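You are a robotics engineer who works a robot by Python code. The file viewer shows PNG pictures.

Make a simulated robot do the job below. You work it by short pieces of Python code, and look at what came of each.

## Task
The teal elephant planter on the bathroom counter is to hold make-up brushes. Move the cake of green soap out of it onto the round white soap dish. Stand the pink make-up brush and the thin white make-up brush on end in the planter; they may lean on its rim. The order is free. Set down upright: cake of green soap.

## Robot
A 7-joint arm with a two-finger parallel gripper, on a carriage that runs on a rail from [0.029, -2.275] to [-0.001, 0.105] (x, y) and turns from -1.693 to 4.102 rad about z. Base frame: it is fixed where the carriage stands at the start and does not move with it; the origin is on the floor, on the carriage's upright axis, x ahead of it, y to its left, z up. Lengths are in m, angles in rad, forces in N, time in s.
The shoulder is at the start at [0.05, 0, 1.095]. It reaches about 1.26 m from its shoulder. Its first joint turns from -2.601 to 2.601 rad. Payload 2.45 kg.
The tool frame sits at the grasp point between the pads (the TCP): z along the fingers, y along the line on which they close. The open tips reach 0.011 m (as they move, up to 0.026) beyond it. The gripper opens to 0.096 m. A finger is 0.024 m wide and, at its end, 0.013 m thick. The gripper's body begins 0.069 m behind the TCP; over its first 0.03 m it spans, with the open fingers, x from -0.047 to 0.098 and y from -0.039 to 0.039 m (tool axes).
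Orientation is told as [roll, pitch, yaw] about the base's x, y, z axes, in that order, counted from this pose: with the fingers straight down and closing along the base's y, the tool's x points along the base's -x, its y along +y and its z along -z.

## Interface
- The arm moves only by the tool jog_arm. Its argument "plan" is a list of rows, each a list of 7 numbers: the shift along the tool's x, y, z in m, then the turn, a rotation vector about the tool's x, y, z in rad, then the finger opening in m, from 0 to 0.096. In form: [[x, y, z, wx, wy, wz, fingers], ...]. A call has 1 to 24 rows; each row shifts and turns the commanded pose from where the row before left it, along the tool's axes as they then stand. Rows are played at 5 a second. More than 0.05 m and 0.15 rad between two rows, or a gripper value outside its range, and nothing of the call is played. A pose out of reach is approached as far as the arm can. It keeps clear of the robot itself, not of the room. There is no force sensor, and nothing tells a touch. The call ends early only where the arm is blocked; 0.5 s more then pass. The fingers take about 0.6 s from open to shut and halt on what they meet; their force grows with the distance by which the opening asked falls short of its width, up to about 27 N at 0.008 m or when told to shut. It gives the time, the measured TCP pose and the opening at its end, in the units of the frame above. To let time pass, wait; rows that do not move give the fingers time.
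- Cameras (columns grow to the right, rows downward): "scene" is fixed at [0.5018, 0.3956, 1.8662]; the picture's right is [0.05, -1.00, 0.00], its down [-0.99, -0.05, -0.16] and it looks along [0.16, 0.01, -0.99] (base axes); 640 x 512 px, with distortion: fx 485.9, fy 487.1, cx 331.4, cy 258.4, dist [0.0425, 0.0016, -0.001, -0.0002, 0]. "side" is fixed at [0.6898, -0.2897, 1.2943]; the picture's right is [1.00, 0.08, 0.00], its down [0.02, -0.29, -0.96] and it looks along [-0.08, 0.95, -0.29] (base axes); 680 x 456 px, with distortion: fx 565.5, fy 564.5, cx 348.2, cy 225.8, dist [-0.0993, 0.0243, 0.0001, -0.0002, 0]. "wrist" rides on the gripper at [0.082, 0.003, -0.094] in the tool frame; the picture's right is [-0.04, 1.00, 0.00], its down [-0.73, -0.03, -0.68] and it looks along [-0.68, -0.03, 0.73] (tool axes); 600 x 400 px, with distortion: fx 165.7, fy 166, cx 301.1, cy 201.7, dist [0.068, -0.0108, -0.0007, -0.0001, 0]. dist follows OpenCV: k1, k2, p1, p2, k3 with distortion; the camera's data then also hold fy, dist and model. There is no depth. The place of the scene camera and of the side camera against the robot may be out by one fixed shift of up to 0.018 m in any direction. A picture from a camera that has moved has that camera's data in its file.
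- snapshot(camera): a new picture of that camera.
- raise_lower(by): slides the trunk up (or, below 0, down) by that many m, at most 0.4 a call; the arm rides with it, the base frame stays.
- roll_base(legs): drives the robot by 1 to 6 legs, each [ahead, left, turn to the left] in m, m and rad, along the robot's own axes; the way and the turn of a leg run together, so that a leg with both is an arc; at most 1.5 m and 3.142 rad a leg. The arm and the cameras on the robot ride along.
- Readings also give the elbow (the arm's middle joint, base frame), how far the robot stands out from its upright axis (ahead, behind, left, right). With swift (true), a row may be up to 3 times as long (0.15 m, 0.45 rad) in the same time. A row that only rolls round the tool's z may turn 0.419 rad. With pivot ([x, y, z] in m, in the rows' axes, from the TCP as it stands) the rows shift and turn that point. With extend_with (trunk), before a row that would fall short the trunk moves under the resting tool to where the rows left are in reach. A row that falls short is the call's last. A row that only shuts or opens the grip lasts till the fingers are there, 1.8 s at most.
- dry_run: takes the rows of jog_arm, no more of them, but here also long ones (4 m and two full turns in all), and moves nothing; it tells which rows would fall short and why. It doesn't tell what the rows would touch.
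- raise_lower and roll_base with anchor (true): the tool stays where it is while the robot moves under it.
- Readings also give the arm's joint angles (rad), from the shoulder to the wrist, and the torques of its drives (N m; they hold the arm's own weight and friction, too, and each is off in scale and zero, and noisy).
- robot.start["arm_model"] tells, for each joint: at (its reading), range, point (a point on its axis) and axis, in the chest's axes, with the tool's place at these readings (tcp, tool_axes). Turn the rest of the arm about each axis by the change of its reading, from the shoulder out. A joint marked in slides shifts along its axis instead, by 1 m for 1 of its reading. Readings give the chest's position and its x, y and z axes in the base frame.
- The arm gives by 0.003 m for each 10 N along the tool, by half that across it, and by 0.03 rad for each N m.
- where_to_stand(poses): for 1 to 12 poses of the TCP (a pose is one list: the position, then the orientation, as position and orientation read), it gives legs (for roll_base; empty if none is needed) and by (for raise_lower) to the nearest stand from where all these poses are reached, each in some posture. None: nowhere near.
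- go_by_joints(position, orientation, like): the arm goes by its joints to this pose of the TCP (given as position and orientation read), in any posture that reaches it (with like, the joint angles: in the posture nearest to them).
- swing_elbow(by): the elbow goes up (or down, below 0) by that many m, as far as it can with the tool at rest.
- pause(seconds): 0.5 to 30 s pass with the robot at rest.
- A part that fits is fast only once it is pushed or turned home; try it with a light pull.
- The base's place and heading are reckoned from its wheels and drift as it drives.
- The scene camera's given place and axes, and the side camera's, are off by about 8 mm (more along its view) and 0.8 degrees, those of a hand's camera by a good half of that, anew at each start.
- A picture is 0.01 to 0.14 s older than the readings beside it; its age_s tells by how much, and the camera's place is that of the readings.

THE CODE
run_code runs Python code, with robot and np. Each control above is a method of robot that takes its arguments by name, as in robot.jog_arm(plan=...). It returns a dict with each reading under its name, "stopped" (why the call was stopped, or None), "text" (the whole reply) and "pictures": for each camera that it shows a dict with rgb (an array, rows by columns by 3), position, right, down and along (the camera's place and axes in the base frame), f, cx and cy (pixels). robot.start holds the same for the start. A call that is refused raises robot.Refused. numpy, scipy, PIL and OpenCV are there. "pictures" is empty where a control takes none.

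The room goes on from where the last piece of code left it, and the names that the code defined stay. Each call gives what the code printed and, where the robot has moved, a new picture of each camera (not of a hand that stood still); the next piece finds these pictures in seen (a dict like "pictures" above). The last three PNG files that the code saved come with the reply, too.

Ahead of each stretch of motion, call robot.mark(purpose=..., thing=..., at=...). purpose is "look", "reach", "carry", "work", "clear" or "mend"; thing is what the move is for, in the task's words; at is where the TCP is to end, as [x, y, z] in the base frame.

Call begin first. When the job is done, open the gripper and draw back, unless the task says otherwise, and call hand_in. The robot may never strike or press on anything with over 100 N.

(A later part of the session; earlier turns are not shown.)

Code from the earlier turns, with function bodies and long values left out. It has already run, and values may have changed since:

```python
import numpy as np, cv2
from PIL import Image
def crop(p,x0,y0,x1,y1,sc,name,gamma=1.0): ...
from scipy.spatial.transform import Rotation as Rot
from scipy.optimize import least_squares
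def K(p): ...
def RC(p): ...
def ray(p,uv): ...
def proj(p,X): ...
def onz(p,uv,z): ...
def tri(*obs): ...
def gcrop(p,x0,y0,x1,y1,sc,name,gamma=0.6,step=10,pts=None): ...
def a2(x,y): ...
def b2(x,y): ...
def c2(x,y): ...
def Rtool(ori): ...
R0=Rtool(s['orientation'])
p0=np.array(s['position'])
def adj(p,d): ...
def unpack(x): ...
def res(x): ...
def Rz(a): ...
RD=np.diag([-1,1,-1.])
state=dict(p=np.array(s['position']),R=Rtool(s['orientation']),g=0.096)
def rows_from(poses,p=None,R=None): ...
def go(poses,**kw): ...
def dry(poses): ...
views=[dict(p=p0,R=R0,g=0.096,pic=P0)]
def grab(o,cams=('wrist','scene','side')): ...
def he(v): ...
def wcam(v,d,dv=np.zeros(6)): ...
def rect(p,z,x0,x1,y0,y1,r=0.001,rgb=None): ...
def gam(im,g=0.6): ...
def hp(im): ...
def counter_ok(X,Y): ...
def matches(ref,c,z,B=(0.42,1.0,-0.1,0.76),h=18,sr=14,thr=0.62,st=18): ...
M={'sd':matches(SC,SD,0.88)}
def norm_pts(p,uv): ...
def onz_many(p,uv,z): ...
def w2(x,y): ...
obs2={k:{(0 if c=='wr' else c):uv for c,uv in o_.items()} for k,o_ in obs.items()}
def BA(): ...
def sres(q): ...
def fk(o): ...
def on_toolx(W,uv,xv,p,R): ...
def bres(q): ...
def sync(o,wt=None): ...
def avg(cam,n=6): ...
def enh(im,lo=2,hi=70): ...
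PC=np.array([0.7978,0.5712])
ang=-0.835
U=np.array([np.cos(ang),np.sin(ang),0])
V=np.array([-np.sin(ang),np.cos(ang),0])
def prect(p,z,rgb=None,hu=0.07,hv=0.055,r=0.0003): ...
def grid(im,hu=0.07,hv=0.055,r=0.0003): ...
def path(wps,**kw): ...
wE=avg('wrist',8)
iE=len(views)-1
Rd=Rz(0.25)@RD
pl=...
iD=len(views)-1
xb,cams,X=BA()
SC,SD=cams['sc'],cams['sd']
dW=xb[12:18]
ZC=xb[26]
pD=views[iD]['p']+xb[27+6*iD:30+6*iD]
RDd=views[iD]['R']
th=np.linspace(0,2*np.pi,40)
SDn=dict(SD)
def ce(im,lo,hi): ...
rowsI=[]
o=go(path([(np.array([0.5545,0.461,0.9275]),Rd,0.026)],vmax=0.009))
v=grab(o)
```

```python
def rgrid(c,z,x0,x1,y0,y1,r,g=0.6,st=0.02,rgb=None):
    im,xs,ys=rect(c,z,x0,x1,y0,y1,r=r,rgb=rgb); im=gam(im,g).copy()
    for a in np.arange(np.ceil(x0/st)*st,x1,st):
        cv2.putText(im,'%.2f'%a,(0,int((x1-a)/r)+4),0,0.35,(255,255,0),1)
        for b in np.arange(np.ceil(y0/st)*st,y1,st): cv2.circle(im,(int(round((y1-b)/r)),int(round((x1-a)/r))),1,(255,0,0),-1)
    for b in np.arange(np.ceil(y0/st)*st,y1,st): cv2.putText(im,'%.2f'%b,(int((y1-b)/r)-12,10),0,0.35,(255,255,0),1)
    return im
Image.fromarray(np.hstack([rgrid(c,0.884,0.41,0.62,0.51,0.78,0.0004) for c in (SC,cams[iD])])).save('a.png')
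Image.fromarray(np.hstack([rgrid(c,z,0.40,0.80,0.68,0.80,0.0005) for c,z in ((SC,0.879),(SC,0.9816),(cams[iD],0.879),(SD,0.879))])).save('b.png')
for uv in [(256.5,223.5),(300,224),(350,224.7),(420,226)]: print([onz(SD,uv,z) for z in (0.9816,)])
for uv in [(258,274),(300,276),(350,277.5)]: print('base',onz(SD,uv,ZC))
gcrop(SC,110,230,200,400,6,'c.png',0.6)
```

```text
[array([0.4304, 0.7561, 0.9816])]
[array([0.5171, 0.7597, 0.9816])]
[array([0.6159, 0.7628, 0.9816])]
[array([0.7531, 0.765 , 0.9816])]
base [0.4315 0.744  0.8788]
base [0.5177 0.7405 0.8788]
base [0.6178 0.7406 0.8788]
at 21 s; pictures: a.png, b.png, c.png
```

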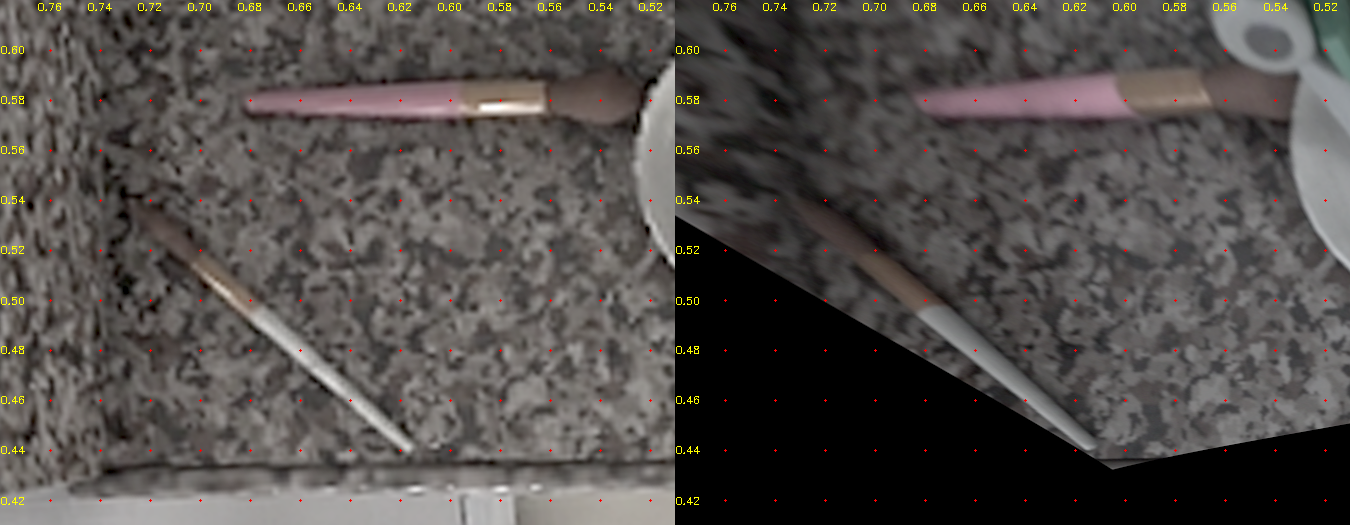

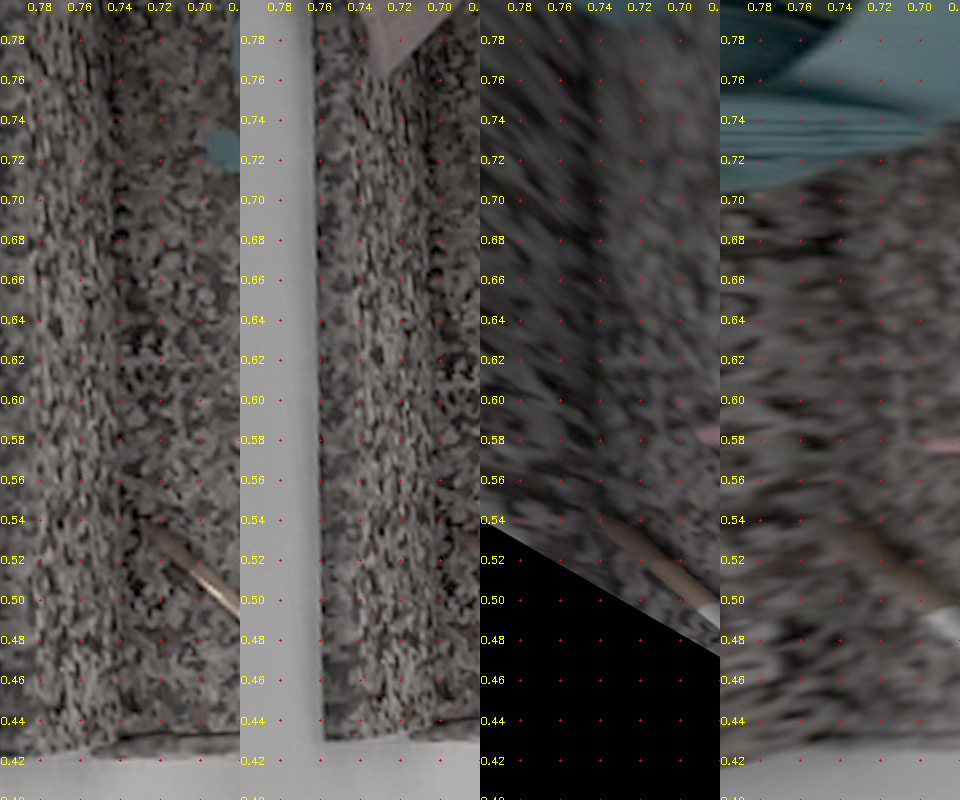

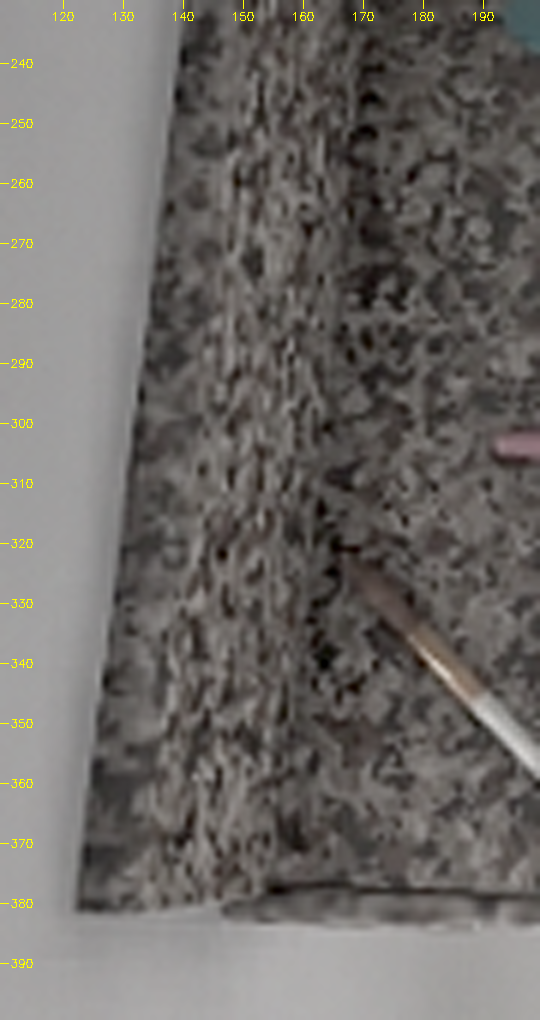

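```python
robot.mark(purpose='clear',thing='cake of green soap',at=[0.5545,0.461,0.985])
pc=state['p'].copy()
o=go([(pc+[0,0,0.002],Rd,0.058),(pc+[0,0,0.012],Rd,0.058),(pc+[0,0,0.036],Rd,0.058),(pc+[-0.001,0.004,0.058],Rd,0.058)])
WE=np.array([0.4405,0.6165,0.881]); WB=np.array([0.539,0.724,0.886]); wd=(WB-WE)/np.linalg.norm(WB-WE); yw=np.arctan2(wd[1],wd[0]); Rw=Rz(yw)@RD
GW=WE+0.082*wd; print(GW,yw)
robot.mark(purpose='reach',thing='thin white make-up brush',at=[GW[0],GW[1],0.906])
pl=path([(np.array([0.54,0.52,1.003]),Rz(0.42)@RD,0.05),(np.array([0.502,0.65,0.985]),Rz(0.8)@RD,0.03),(np.array([GW[0],GW[1]-0.002,0.94]),Rw,0.03)],vmax=0.035)
print([round(q[2],4) for q in pl]); o=go(pl)
v=grab(o); Wn=wcam(v,dW)
gcrop(v['pic']['wrist'],200,40,400,240,5,'a.png',0.6)
gcrop(v['pic']['side'],220,130,360,370,5,'b.png',0.7)
```

```text
time: 22.2
position: [0.5545, 0.4654, 0.9841]
orientation: [0.002, -0.006, 0.247]
finger_gap: 0.0582
joint angles: [-0.744, 1.723, 0.094, 0.14, 0.0, -1.717, 0.497]
joint torques: [0.39, 22.09, 5.64, 4.95, 0.07, -0.06, 0.0]
elbow: [0.4804, 0.3961, 1.1866]
joints allow a turn about the tool's z of: [2.443, -3.491]
trunk travel left (down, up): [-0.6, 0.11]
robot x, y, heading: [0.0008, -0.0022, 0.0]
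stands out: [0.607, 0.267, 0.517, 2.487]
chest position: [-0.0008, -0.0007, 1.0948]
chest axes: [[1.0, 0.0, 0.0], [0.0, 1.0, 0.0], [0.0, 0.0, 1.0]]
err [ 0.001   0.0004 -0.0014] [ 0.0034 -0.0053 -0.003 ]
[0.4959 0.6769 0.8838] 0.8290597181496713
[0.058, 0.0522, 0.0481, 0.0439, 0.0397, 0.0355, 0.03, 0.03, 0.03, 0.03]
time: 24.7
position: [0.4942, 0.6771, 0.9393]
orientation: [-0.001, -0.007, 0.827]
finger_gap: 0.0305
joint angles: [-0.99, 1.646, 0.155, 0.195, 0.0, -1.639, 0.164]
joint torques: [0.37, 25.01, 2.46, 2.12, 0.13, 0.17, 0.03]
elbow: [0.4363, 0.594, 1.1499]
joints allow a turn about the tool's z of: [2.793, -3.142]
trunk travel left (down, up): [-0.6, 0.11]
robot x, y, heading: [0.0008, -0.0022, 0.0]
stands out: [0.545, 0.267, 0.727, 2.487]
chest position: [-0.0008, -0.0007, 1.0948]
chest axes: [[1.0, 0.0, 0.0], [0.0, 1.0, 0.0], [0.0, 0.0, 1.0]]
err [-0.0017  0.0022 -0.0007] [ 0.0045 -0.0055 -0.0021]
at 25 s; pictures: scene, wrist, side, a.png, b.png
```

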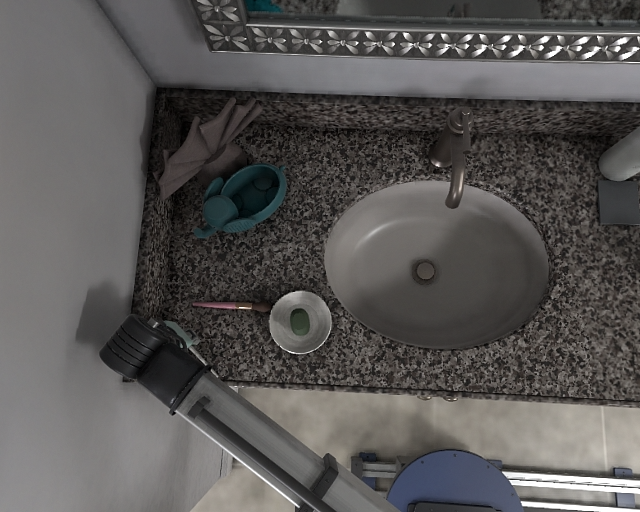

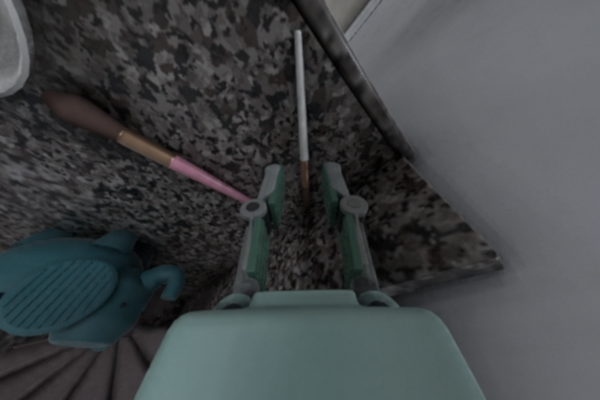

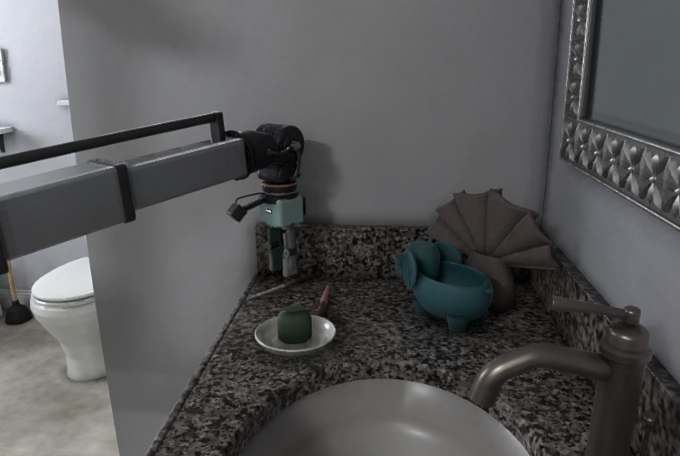

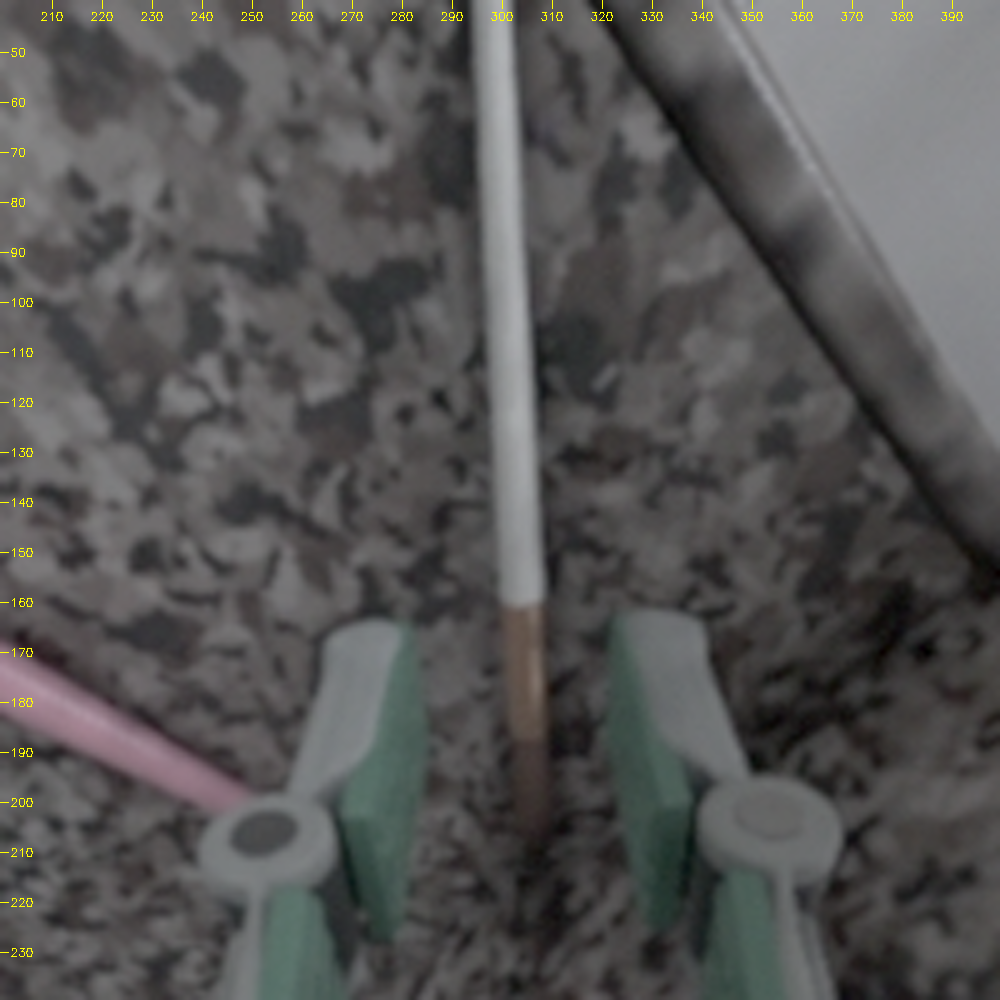

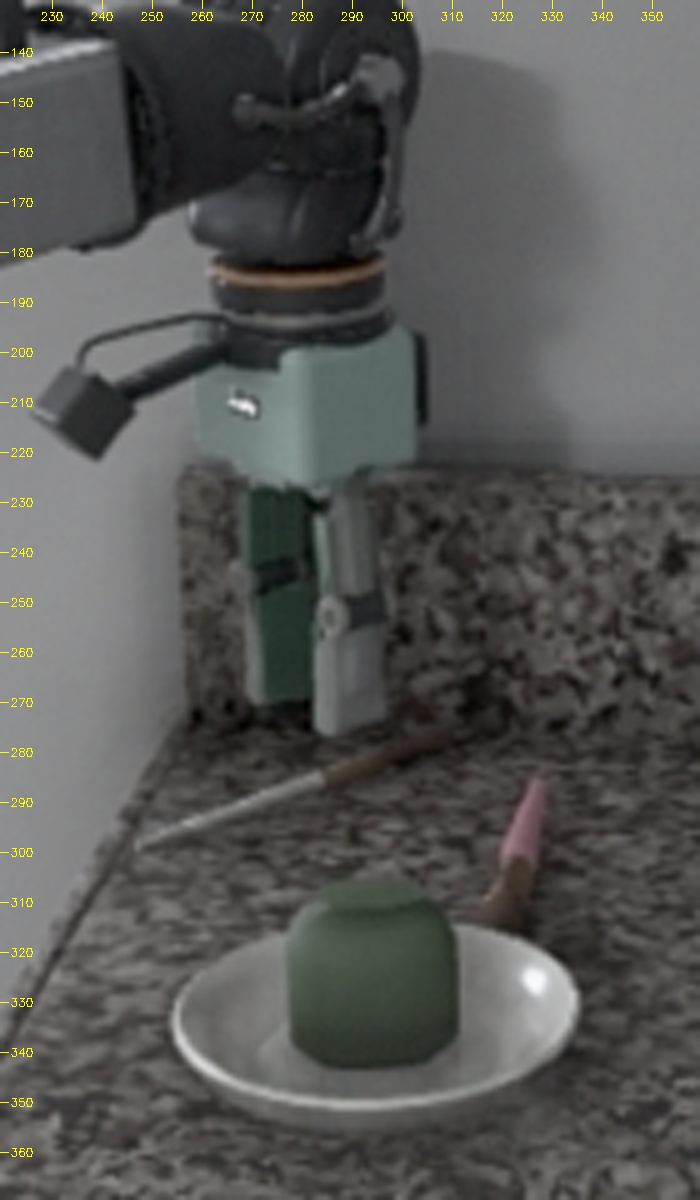

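```python
iW=len(views)-1
M[iW]=matches(SC,Wn,ZC); print(len(M[iW]),np.median(M[iW][:,4:],0))
obs2['wt'][iW]=(298,30.5); obs2['wf'][iW]=(304,160.5)
obs2['pf'][iW]=(172,162); obs2['pb'][iW]=(121,136.5)
obs2['pt']={iW:(42,96),'sc':(272.5,307.5)}; X['pt']=np.array([.579,.515,.889])
xb,cams,X=BA(); SC,SD=cams['sc'],cams['sd']; dW=xb[12:18]; ZC=xb[26]
pv=views[iW]['p']+xb[27+6*iW:30+6*iW]; Rv=Rot.from_rotvec(xb[30+6*iW:33+6*iW]).as_matrix()@views[iW]['R']
for uv,z in (((298,30.5),0.881),((304,160.5),0.8838),((305.5,188),0.8845),((305.5,207),0.885)):
    q=onz(cams[iW],uv,z); print(q,Rv.T@(q-pv))
for nm,a,xv in [('Rn',(322.5,162.8),.0115),('Ln',(282.3,165),.0115),('Rf',(321.3,186),-.0115),('Lf',(285.3,187),-.0115)]:
    print(nm,on_toolx(cams[iW],a,xv,pv,Rv))
print(pv,state['p'])
```

```text
92 [ 0.0011 -0.001 ]
cost 463.4020363571606 3257
[ 0.0006 -0.0134 -0.0053  0.0163 -0.022   0.0066]
[ 0.0033 -0.012   0.0039  0.0046 -0.0011 -0.0026]
[-0.0052 -0.0012  0.0059 -0.0045  0.0029  0.0057]
[ 0.0114  0.049   0.05    0.0107 -0.0323  0.0014 -0.0101 -0.0004  0.8788]
[[-0.0028  0.0007  0.0002 -0.0009 -0.0026 -0.0017]
 [ 0.     -0.0002  0.0002  0.      0.0023  0.0003]
 [ 0.0007  0.0017  0.0011  0.0002 -0.0004  0.0001]
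 [-0.0008  0.     -0.0007 -0.0009  0.0022  0.0002]
 [-0.0009 -0.0003  0.0001  0.      0.0007  0.0004]
 [ 0.0006  0.0003  0.0004  0.0006  0.0013  0.0002]
 [ 0.0005  0.0005 -0.0001 -0.0005  0.0009 -0.0002]
 [ 0.0001 -0.0002 -0.      0.0004 -0.0021  0.0005]
 [ 0.0001 -0.0003 -0.0002  0.0005 -0.0012  0.0013]
 [-0.0008 -0.0004  0.0001  0.0025 -0.0007 -0.0021]
 [ 0.0008 -0.0002 -0.001   0.0012 -0.0004  0.0014]
 [ 0.      0.     -0.     -0.      0.     -0.    ]
 [ 0.0004 -0.0003  0.      0.0006 -0.0002 -0.0008]]
wt [0.4394 0.6174 0.8802] {'sc': [-0.3, 0.0], 'sd': [0.2, 0.1], 10: [0.0, -0.5], 12: [-0.4, 0.3]}
wf [0.4959 0.6796 0.8834] {'sc': [-0.8, -0.6], 'sd': [-1.0, 0.0], 10: [-0.0, -0.6], 12: [-0.6, 0.5]}
pe [0.5775 0.6837 0.8839] {'sc': [-0.4, 0.2], 'sd': [-0.5, 0.1], 10: [-0.2, 0.3]}
dish [0.5537 0.462  0.9   ] {'sc': [-0.0, -0.1], 'sd': [-0.1, 0.0]}
tail [0.8507 0.5136 0.9571] {'sc': [0.2, -0.8], 'sd': [-0.3, -1.0], 0: [0.3, 0.5], 1: [-0.7, 0.8], 2: [-0.3, 0.4], 3: [-0.2, -0.7], 4: [0.3, -0.8]}
soap [0.7976 0.5726 0.9568] {'sc': [-1.0, -0.1], 'sd': [-0.0, 0.3], 0: [-0.0, -0.4], 1: [-1.7, 0.2], 2: [1.3, 0.2]}
trunk [0.7091 0.6658 0.9527] {'sc': [0.0, 0.1], 'sd': [0.1, -0.0]}
head [0.748  0.6223 0.9921] {'sc': [0.0, -1.1], 'sd': [-0.8, 0.2]}
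cornerTop [0.4293 0.7569 0.9816] {'sc': [0.1, 0.3], 'sd': [0.3, -0.0]}
pf [0.5779 0.595  0.8899] {'sc': [-0.6, 0.9], 'sd': [-1.7, 0.1], 10: [-1.0, 1.1], 12: [0.2, 0.0]}
pb [0.5789 0.5619 0.8924] {'sc': [-0.8, 0.8], 10: [-0.4, -0.1], 12: [-0.1, 0.2]}
wb [0.5385 0.7245 0.8871] {'sc': [-0.1, -2.1], 'sd': [-0.7, -0.7], 10: [-0.1, -0.3]}
pt [0.5822 0.5222 0.8917] {12: [-0.0, -0.3], 'sc': [-1.5, -1.8]}
[0.4391 0.6175 0.881 ] [0.0816 0.0007 0.0577]
[0.495  0.6795 0.8838] [-0.0018  0.0016  0.0555]
[0.5168 0.704  0.8845] [-0.0346  0.0022  0.0551]
[0.5369 0.7246 0.885 ] [-0.0634  0.0014  0.0548]
Rn [0.0115 0.0158 0.0264]
Ln [ 0.0115 -0.0153  0.0256]
Rf [-0.0115  0.0159  0.0273]
Lf [-0.0115 -0.0157  0.0278]
[0.4946 0.6768 0.9393] [0.4959 0.6749 0.94  ]
at 25 s; pictures: none, as the robot has not moved
```

```python
pg=state['p']+Rw@np.array([0.0012,0.0013,0]); pg[2]=0.9063
o=go(path([(pg,Rw,0.018)],vmax=0.014))
v=grab(o)
gcrop(v['pic']['wrist'],250,110,360,230,8,'a.png',0.6)
gcrop(v['pic']['side'],240,230,340,310,9,'b.png',0.7)
```

```text
time: 26.4
position: [0.494, 0.6769, 0.9065]
orientation: [0.002, -0.009, 0.835]
finger_gap: 0.0183
joint angles: [-0.99, 1.606, 0.154, 0.194, 0.0, -1.597, 0.155]
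joint torques: [0.79, 24.9, 1.56, 1.37, 0.03, 0.08, 0.0]
elbow: [0.438, 0.5886, 1.1211]
joints allow a turn about the tool's z of: [2.793, -3.142]
trunk travel left (down, up): [-0.6, 0.11]
robot x, y, heading: [0.0008, -0.0022, 0.0]
stands out: [0.544, 0.267, 0.726, 2.487]
chest position: [-0.0008, -0.0007, 1.0948]
chest axes: [[1.0, 0.0, 0.0], [0.0, 1.0, 0.0], [0.0, 0.0, 1.0]]
err [-0.0001  0.002   0.0002] [ 0.008  -0.0046  0.0059]
at 26 s; pictures: scene, wrist, side, a.png, b.png
```

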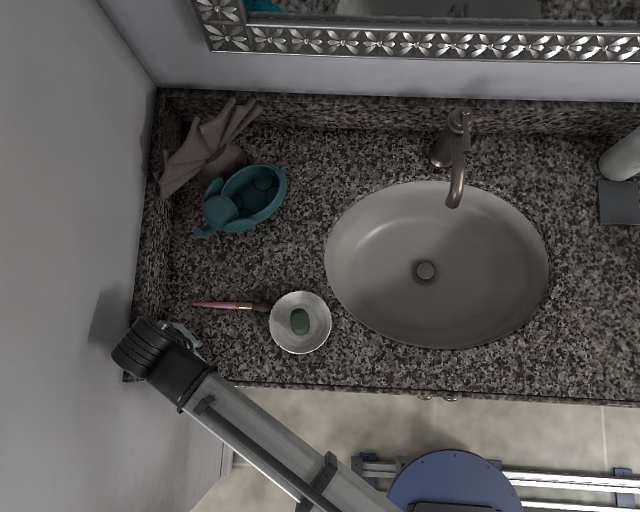

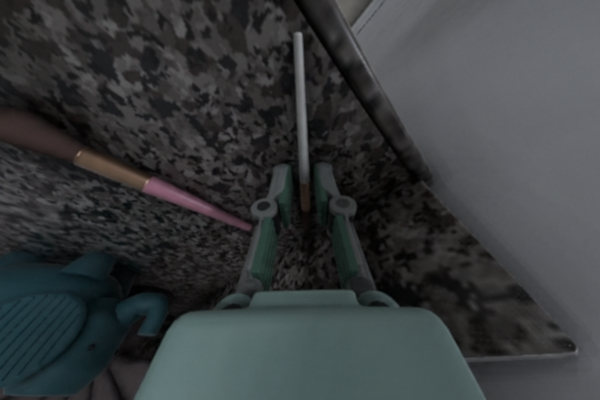

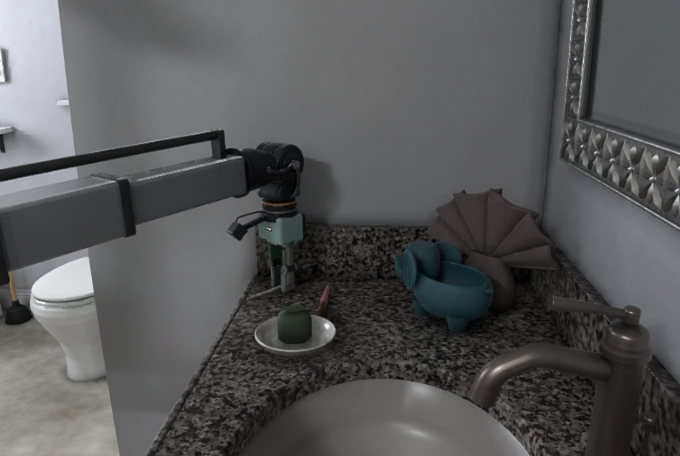

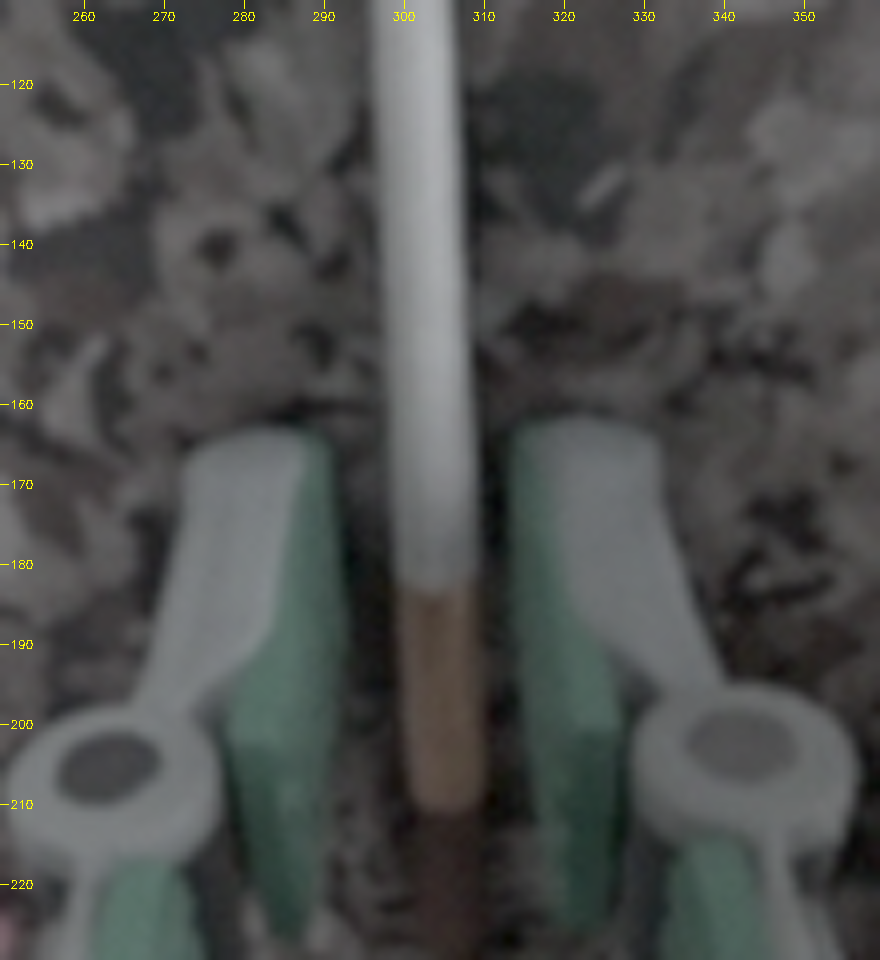

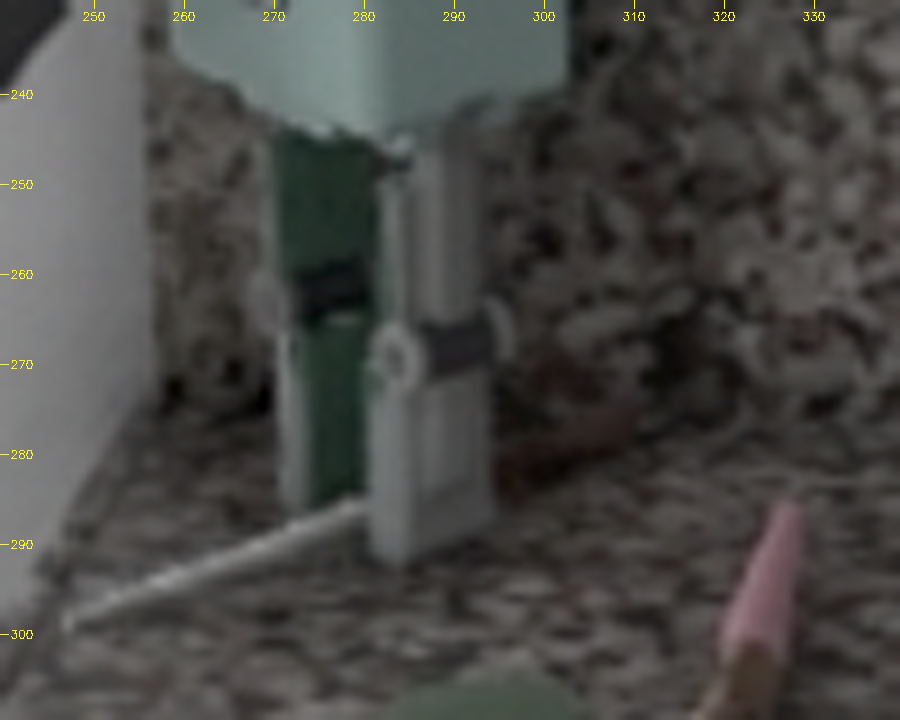

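```python
pg=pg+[0,0,-0.0018]
o=go([(pg,Rw,0.012),(pg,Rw,0.0)])
vg=grab(o)
if 0.003<o['finger_gap']<0.011:
    robot.mark(purpose='carry',thing='thin white make-up brush',at=[0.845,0.555,0.99])
    o=go(path([(pg+[0.001,-0.004,0.025],Rw,0.0),(pg+[0.02,-0.04,0.075],Rw,0.0)],vmax=0.03))
v=grab(o)
gcrop(v['pic']['wrist'],230,10,380,250,4,'a.png',0.6)
gcrop(v['pic']['side'],230,180,360,310,8,'b.png',0.7)
```

```text
time: 27.1
position: [0.4939, 0.6765, 0.9063]
orientation: [-0.001, -0.008, 0.837]
finger_gap: 0.0079
joint angles: [-0.99, 1.604, 0.154, 0.194, 0.0, -1.595, 0.155]
joint torques: [0.61, 23.39, 1.17, 1.28, 0.07, 0.08, -0.03]
elbow: [0.439, 0.5905, 1.1187]
joints allow a turn about the tool's z of: [2.793, -3.142]
trunk travel left (down, up): [-0.6, 0.11]
robot x, y, heading: [0.0008, -0.0022, 0.0]
stands out: [0.544, 0.267, 0.726, 2.487]
chest position: [-0.0009, -0.0009, 1.0949]
chest axes: [[1.0, 0.0, 0.0001], [0.0, 1.0, 0.0002], [-0.0001, -0.0002, 1.0]]
err [-0.0002  0.0016  0.0018] [ 0.0052 -0.0061  0.0079]
time: 28.6
position: [0.5125, 0.6365, 0.978]
orientation: [0.001, -0.009, 0.835]
finger_gap: 0.0079
joint angles: [-0.942, 1.698, 0.145, 0.185, 0.0, -1.689, 0.108]
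joint torques: [1.03, 25.03, 4.85, 4.16, -0.08, -0.02, -0.07]
elbow: [0.4545, 0.5542, 1.1832]
joints allow a turn about the tool's z of: [2.793, -2.967]
trunk travel left (down, up): [-0.6, 0.11]
robot x, y, heading: [0.0008, -0.0022, 0.0]
stands out: [0.563, 0.267, 0.687, 2.487]
chest position: [-0.0008, -0.0007, 1.0948]
chest axes: [[1.0, 0.0, 0.0], [0.0, 1.0, 0.0], [0.0, 0.0, 1.0]]
err [-0.0016  0.0016 -0.0015] [ 0.0073 -0.0053  0.0059]
at 29 s; pictures: scene, wrist, side, a.png, b.png
```

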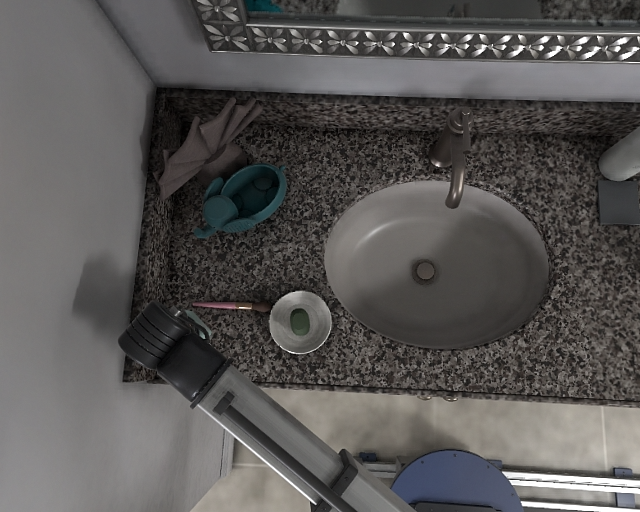

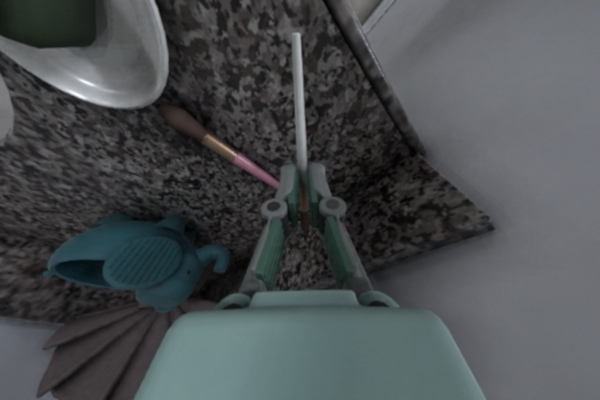

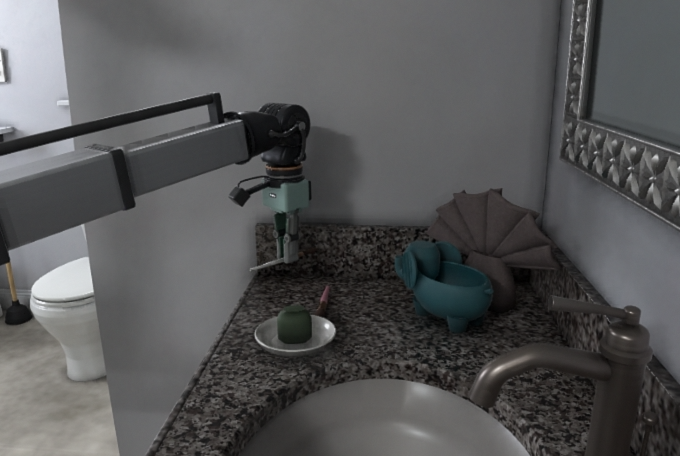

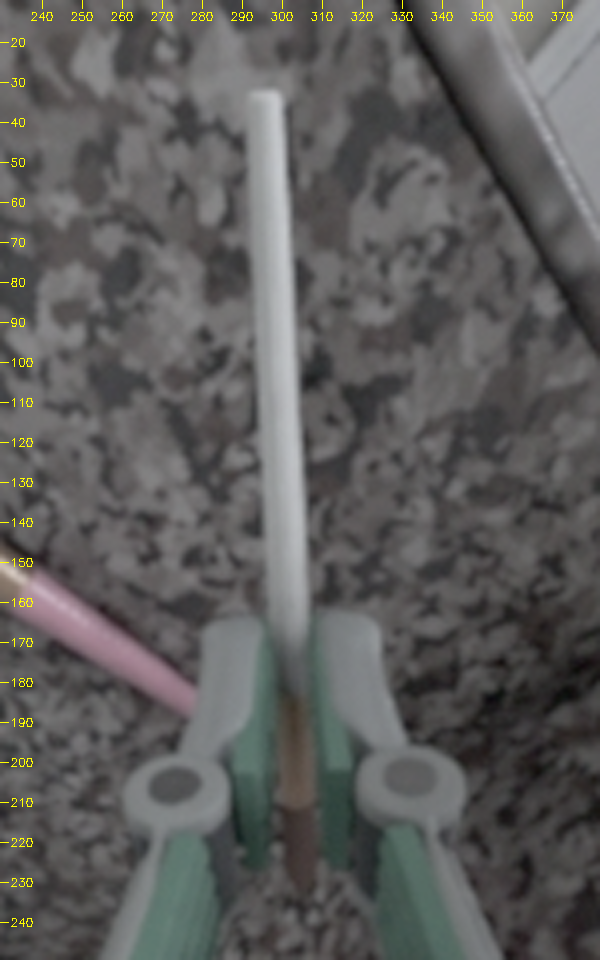

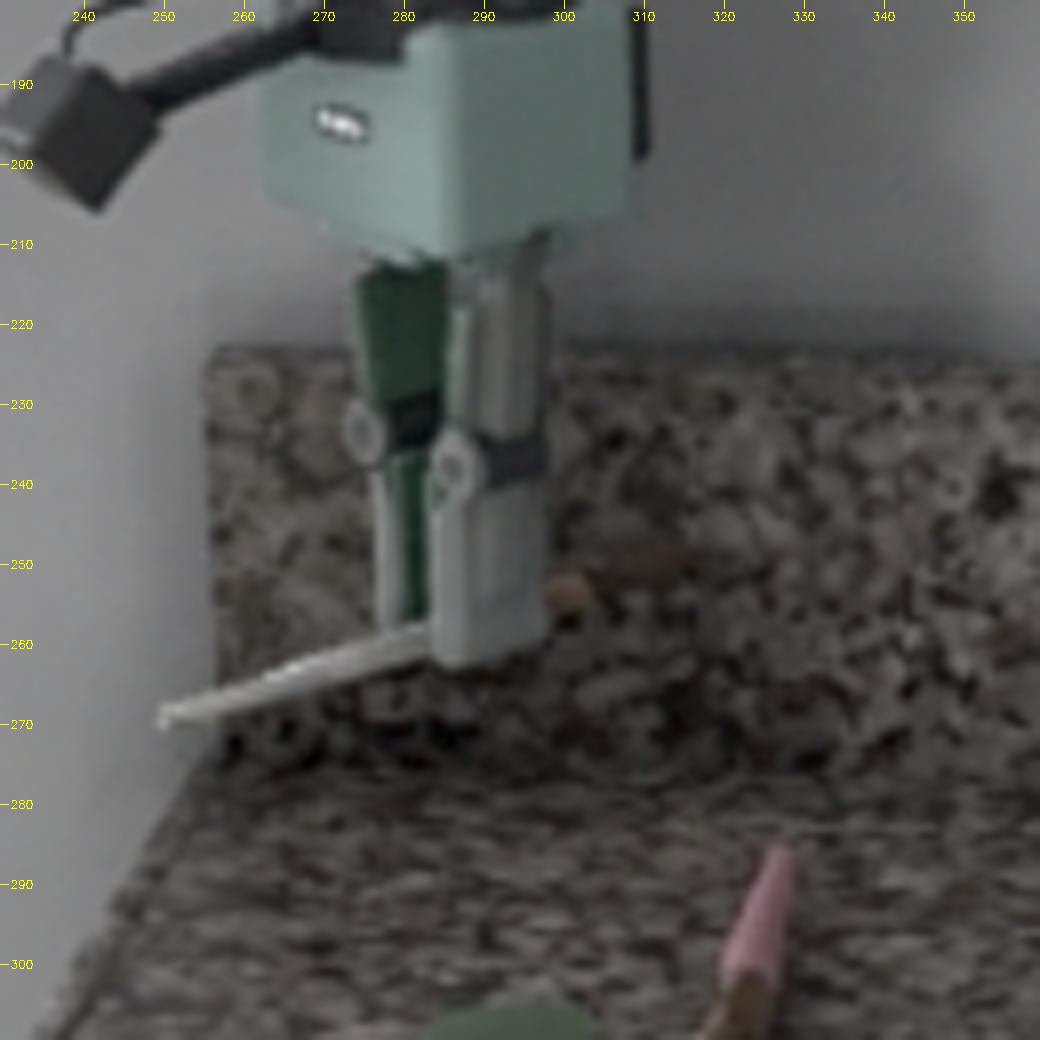

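```python
def refine_view(v):
    # pose of this wrist view from the granite, else as read
    W=wcam(v,dW); m=matches(SC,W,ZC)
    if len(m)<15: print('few matches',len(m)); return W,v['p'],v['R']
    A=onz_many(SC,m[:,:2],ZC)
    f=least_squares(lambda d:np.r_[((A-onz_many(wcam(v,dW,d),m[:,2:4],ZC))[:,:2]/0.0015).ravel(),d[:3]/0.001,d[3:]/0.002],np.zeros(6),loss='soft_l1')
    print('matches',len(m),'corr',f.x)
    return wcam(v,dW,f.x),v['p']+f.x[:3],Rot.from_rotvec(f.x[3:]).as_matrix()@v['R']
Wn,pv,Rv=refine_view(v)
for nm,a,b in (('foot',(296,32.5),(249.5,269.3)),('ferr end',(304,211),(303,252.5)),('tip',(304.5,232),(316.5,248))):
    q,e=tri((Wn,a),(SD,b)); print(nm,Rv.T@(q-pv),e)
# camera housing from the start side view
for uv in [(479,62),(497,46),(514,62),(494,80)]:
    o_,d=ray(SD,uv); o_=R0.T@(o_-p0); d=R0.T@d; print(o_+d*(-0.008-o_[1])/d[1])
# planter now
SCn=dict(SC); SCn['rgb']=avg('scene',6).astype(np.uint8)
Image.fromarray(np.vstack([np.hstack([grid(enh(prect(c,z,rgb,hu=0.09,hv=0.07),5,hi),hu=0.09,hv=0.07) for c,rgb,hi in ((SCn,None,90),(cams[iE],wE,70),(cams[8],None,70))]) for z in (0.958,0.904)])).save('a.png')
```

```text
matches 147 corr [-0.0007 -0.0001  0.0001  0.0004 -0.0003 -0.001 ]
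foot [ 0.0799 -0.      0.0234] [0.0001, 0.0001]
ferr end [-0.0368 -0.0001  0.0223] [0.0, 0.0]
tip [-0.0686 -0.0007  0.0213] [0.0002, 0.0002]
[ 0.1096 -0.008  -0.1077]
[ 0.0941 -0.008  -0.1221]
[ 0.0778 -0.008  -0.1082]
[ 0.095  -0.008  -0.0917]
at 29 s; pictures: a.png
```

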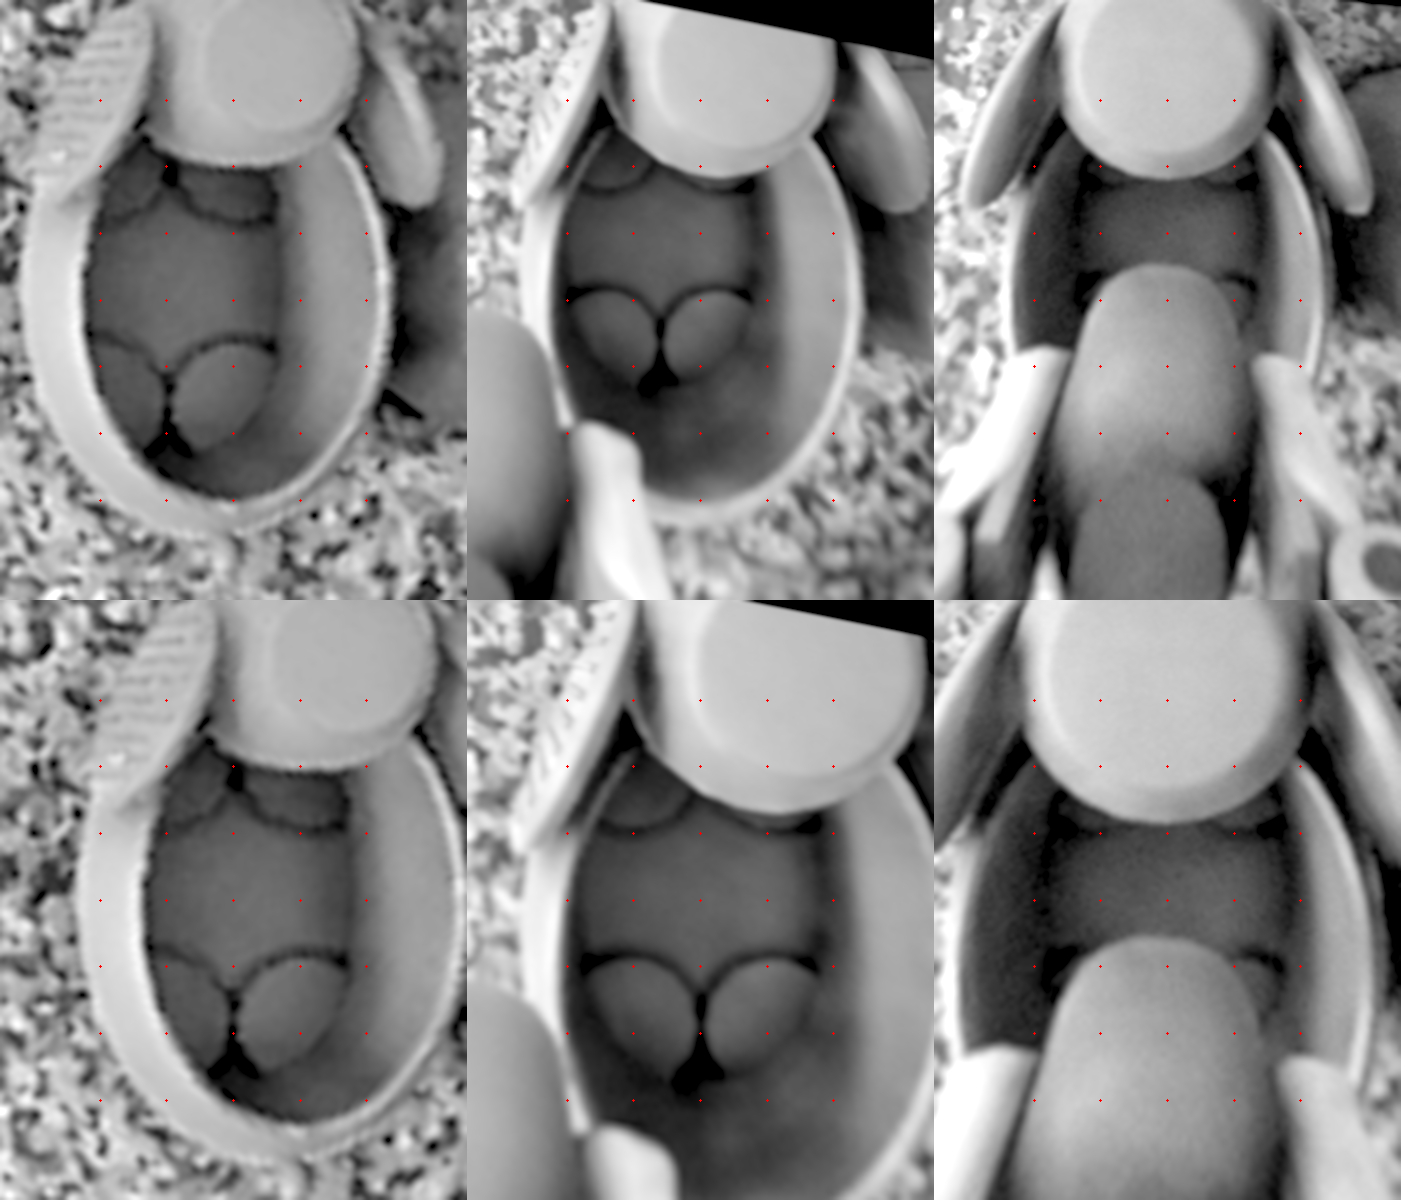

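```python
Z=np.array([0,0,1.])
def PW(u,v_,z): return np.r_[PC,z]+u*U+v_*V
def toP(q): q=np.atleast_2d(q); d=q-np.r_[PC,0]; return np.c_[d@U,d@V,q[:,2]]
RA,RB,ZR,ZF=0.0595,0.0435,0.958,0.904
def lean_for(fu,fv,rad,gap=0.001):
    t=np.linspace(-np.pi,np.pi,3601); e=np.c_[RA*np.cos(t),RB*np.sin(t)]; d=e-[fu,fv]; i=np.linalg.norm(d,axis=1).argmin(); D=np.linalg.norm(d[i]); n=d[i]/D
    th=np.arctan2(D-rad-gap,ZR-ZF); a=np.sin(th)*(n[0]*U+n[1]*V)+np.cos(th)*Z
    print('rim pt',e[i],'n',n,'lean deg',np.degrees(th)); return a
def pose_for(foot_t,ax_t,foot_w,ax_w,az):
    # tool pose with the held brush (foot_t, ax_t: foot->bristles) at foot_w, ax_w, and the fingers heading along az
    def fr(a,b): b=b-a*(a@b); b/=np.linalg.norm(b); return np.c_[a,b,np.cross(a,b)]
    R=fr(ax_w,np.array([np.cos(az),np.sin(az),0]))@fr(ax_t,Z).T
    return foot_w-R@foot_t,R
def box(x0,x1,y0,y1,z0,z1,n=5): return np.array(np.meshgrid(np.linspace(x0,x1,n),np.linspace(y0,y1,n),np.linspace(z0,z1,n))).reshape(3,-1).T
def hand_pts(g):
    t=np.linspace(0,2*np.pi,16,endpoint=False); cyl=lambda r,zs:np.array([[r*np.cos(a),r*np.sin(a),z] for a in t for z in zs])
    return {'finger':np.vstack([box(-.012,.012,s_*g/2,s_*(g/2+.014),-.02,.026) for s_ in(1,-1)]),
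     'knuckle':np.vstack([box(-.017,.017,s_*g/2,s_*(g/2+.02),-.06,-.02) for s_ in(1,-1)]),
     'body':np.vstack([box(-.031,.031,-.039,.039,-.115,-.066,7),box(-.047,-.03,-.024,.024,-.11,-.069)]),
     'camera':np.vstack([box(.078,.111,-.011,.017,-.122,-.09),box(.03,.08,-.006,.01,-.125,-.103)]),
     'wrist':cyl(0.05,[-.13,-.17,-.2166,-.26])}
def clearance(q):
    p=toP(q); d={}
    d['counter']=np.where(q[:,0]>0.42,q[:,2]-ZC,9)
    d['wall']=0.760-q[:,1]; d['splash']=np.maximum(0.741-q[:,1],q[:,2]-0.982)
    e=np.hypot(p[:,0]/0.073,p[:,1]/0.055); ei=np.hypot(p[:,0]/RA,p[:,1]/RB)
    d['belly']=np.maximum(np.maximum((e-1)*0.055,p[:,2]-0.96),(1-ei)*0.045)
    d['head']=np.maximum(np.hypot(p[:,0]+0.0706,p[:,1])-0.034,p[:,2]-0.993)
    d['ears']=np.max([p[:,0]+0.025,-0.085-p[:,0],np.abs(p[:,1])-0.064,0.03-np.abs(p[:,1]),p[:,2]-0.993],axis=0)
    d['fan']=np.max([0.085-p[:,1],p[:,2]-1.095,-0.14-p[:,0]],axis=0)
    d['dish']=np.maximum(np.hypot(q[:,0]-.554,q[:,1]-.462)-.063,q[:,2]-0.901)
    d['soap']=np.maximum(np.hypot(q[:,0]-.554,q[:,1]-.462)-.028,q[:,2]-0.941)
    d['tap']=np.maximum(np.hypot(np.maximum(np.abs(q[:,0]-.87)-.1,0),q[:,1]-.18)-.035,q[:,2]-1.12)
    return d
def check(poses,extra=None,lim=0.03):
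    best={}
    for i,(p,R,g) in enumerate(poses):
        H=hand_pts(max(g,0.008)); H.update(extra or {})
        for k,h in H.items():
            for o_,d in clearance(p+h@R.T).items():
                if d.min()<best.get((k,o_),(9,))[0]: best[(k,o_)]=(round(float(d.min()),4),i)
    print({k:b for k,b in sorted(best.items(),key=lambda t:t[1]) if b[0]<lim})
def ik(p,R):
    w=p-0.2166*R[:,2]-np.array([0.0492,-0.0007,1.0948]); az=np.arctan2(w[1],w[0]); el=np.arctan2(w[2],np.hypot(*w[:2]))
    a=w/np.linalg.norm(w); l=np.array([-np.sin(az),np.cos(az),0]); up=np.cross(a,l); t=R[:,2]
    return np.array([-az,el+np.pi/2,np.linalg.norm(w),np.arctan2(t@l,-t@up),-np.arccos(t@a)]).round(2)
fT=np.array([0.080,0,0.0234]); aT=np.array([-0.0686,-0.0005,0.0213])-fT; aT/=np.linalg.norm(aT)
fu,fv=0.030,0.019
aW=lean_for(fu,fv,0.0037); pF,RF=pose_for(fT,aT,PW(fu,fv,ZF),aW,ang+np.pi/2)
print(pF,Rot.from_matrix(RF@RD).as_euler('xyz'))
brush={'brush':fT+np.linspace(0,.149,30)[:,None]*aT}
from scipy.spatial.transform import Slerp
sl=Slerp([0,1],Rot.from_matrix([state['R'],RF]))
hov=pF+np.array([0,0,0.072])-0.006*V
pl=path([(np.array([0.60,0.565,1.04]),sl(0.25).as_matrix(),0.),(np.array([0.76,0.52,1.078]),sl(0.75).as_matrix(),0.),(hov,RF,0.)],vmax=0.035,wmax=0.12)
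check(pl,brush); check([(pF+[0,0,z],RF,0.02) for z in np.linspace(0.07,0,8)],brush)
print([ik(p,R).tolist() for p,R,g in pl[::2]],ik(hov,RF),ik(pF,RF))
dry(pl+[(pF+[0,0,.035],RF,0.),(pF,RF,0.)])
```

```text
rim pt [0.0388 0.033 ] n [0.5327 0.8463] lean deg 12.344692929815198
[0.8328 0.5498 0.9865] [ 0.5267 -1.345   0.2208]
{('brush', 'belly'): (0.0186, 14), ('brush', 'ears'): (0.0271, 9)}
{('brush', 'belly'): (0.0041, 7), ('finger', 'belly'): (0.0071, 7), ('knuckle', 'belly'): (0.0104, 7), ('body', 'belly'): (0.0105, 7), ('camera', 'counter'): (0.0157, 7), ('body', 'ears'): (0.0237, 7), ('brush', 'counter'): (0.0252, 7)}
[[-0.92, 1.71, 0.78, -0.0, -1.67], [-0.85, 1.76, 0.75, -0.0, -1.54], [-0.78, 1.78, 0.73, 0.02, -1.38], [-0.71, 1.77, 0.71, 0.07, -1.16], [-0.64, 1.75, 0.7, 0.15, -0.93], [-0.59, 1.7, 0.7, 0.27, -0.69], [-0.57, 1.63, 0.72, 0.48, -0.42], [-0.57, 1.58, 0.74, 0.74, -0.28]] [-0.57  1.58  0.74  0.74 -0.28] [-0.57  1.48  0.75  1.04 -0.21]
17 every row is in reach
at 29 s; pictures: scene, wrist, side
```

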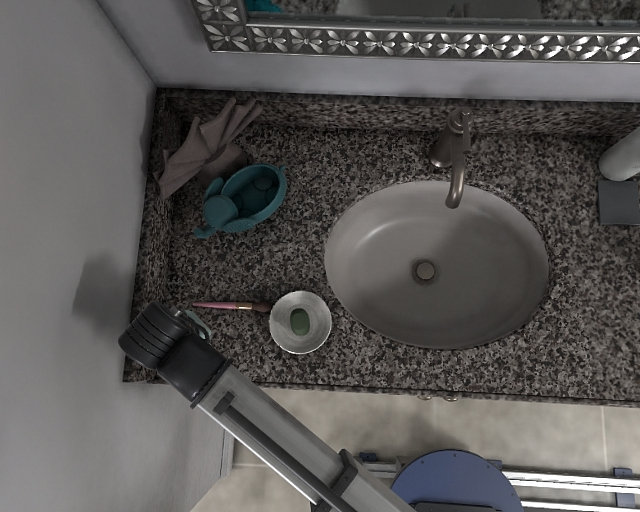

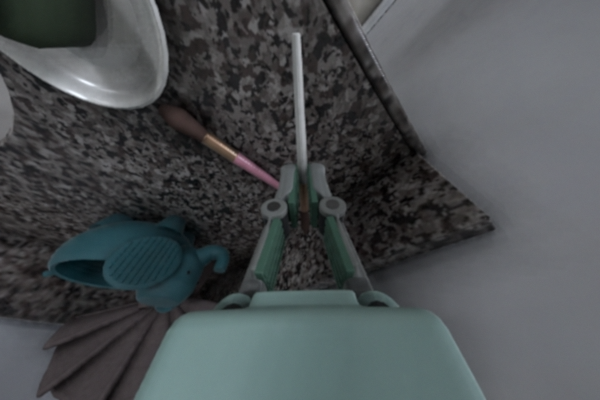

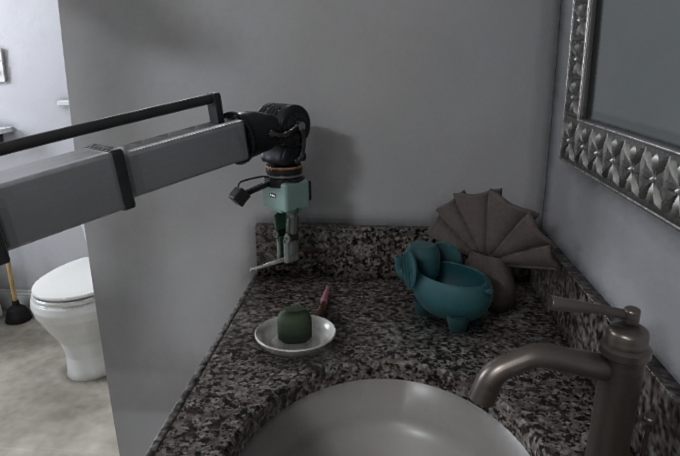

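```python
o=go(pl)
v=grab(o); Wn=wcam(v,dW)
gcrop(v['pic']['wrist'],150,0,450,260,4,'a.png',0.6,step=20)
gcrop(v['pic']['side'],380,150,530,340,6,'b.png',0.6)
gcrop(v['pic']['scene'],200,110,340,260,6,'c.png',0.5)
```

```text
time: 32.0
position: [0.8256, 0.5469, 1.06]
orientation: [0.535, -1.351, 0.216]
finger_gap: 0.0079
joint angles: [-0.571, 1.578, 0.12, 0.157, 0.756, -0.271, -0.66]
joint torques: [0.21, 24.36, 0.28, 0.6, 0.38, 1.28, -0.07]
elbow: [0.5893, 0.3452, 1.1002]
joints allow a turn about the tool's z of: [3.665, -2.269]
trunk travel left (down, up): [-0.6, 0.11]
robot x, y, heading: [0.0008, -0.0022, 0.0]
stands out: [0.857, 0.267, 0.576, 2.487]
chest position: [-0.0008, -0.0007, 1.0948]
chest axes: [[1.0, 0.0, 0.0], [0.0, 1.0, 0.0], [0.0, 0.0, 1.0]]
err [-0.0028  0.0011  0.0015] [ 0.0031 -0.0054  0.0032]
at 32 s; pictures: scene, wrist, side, a.png, b.png, c.png
```

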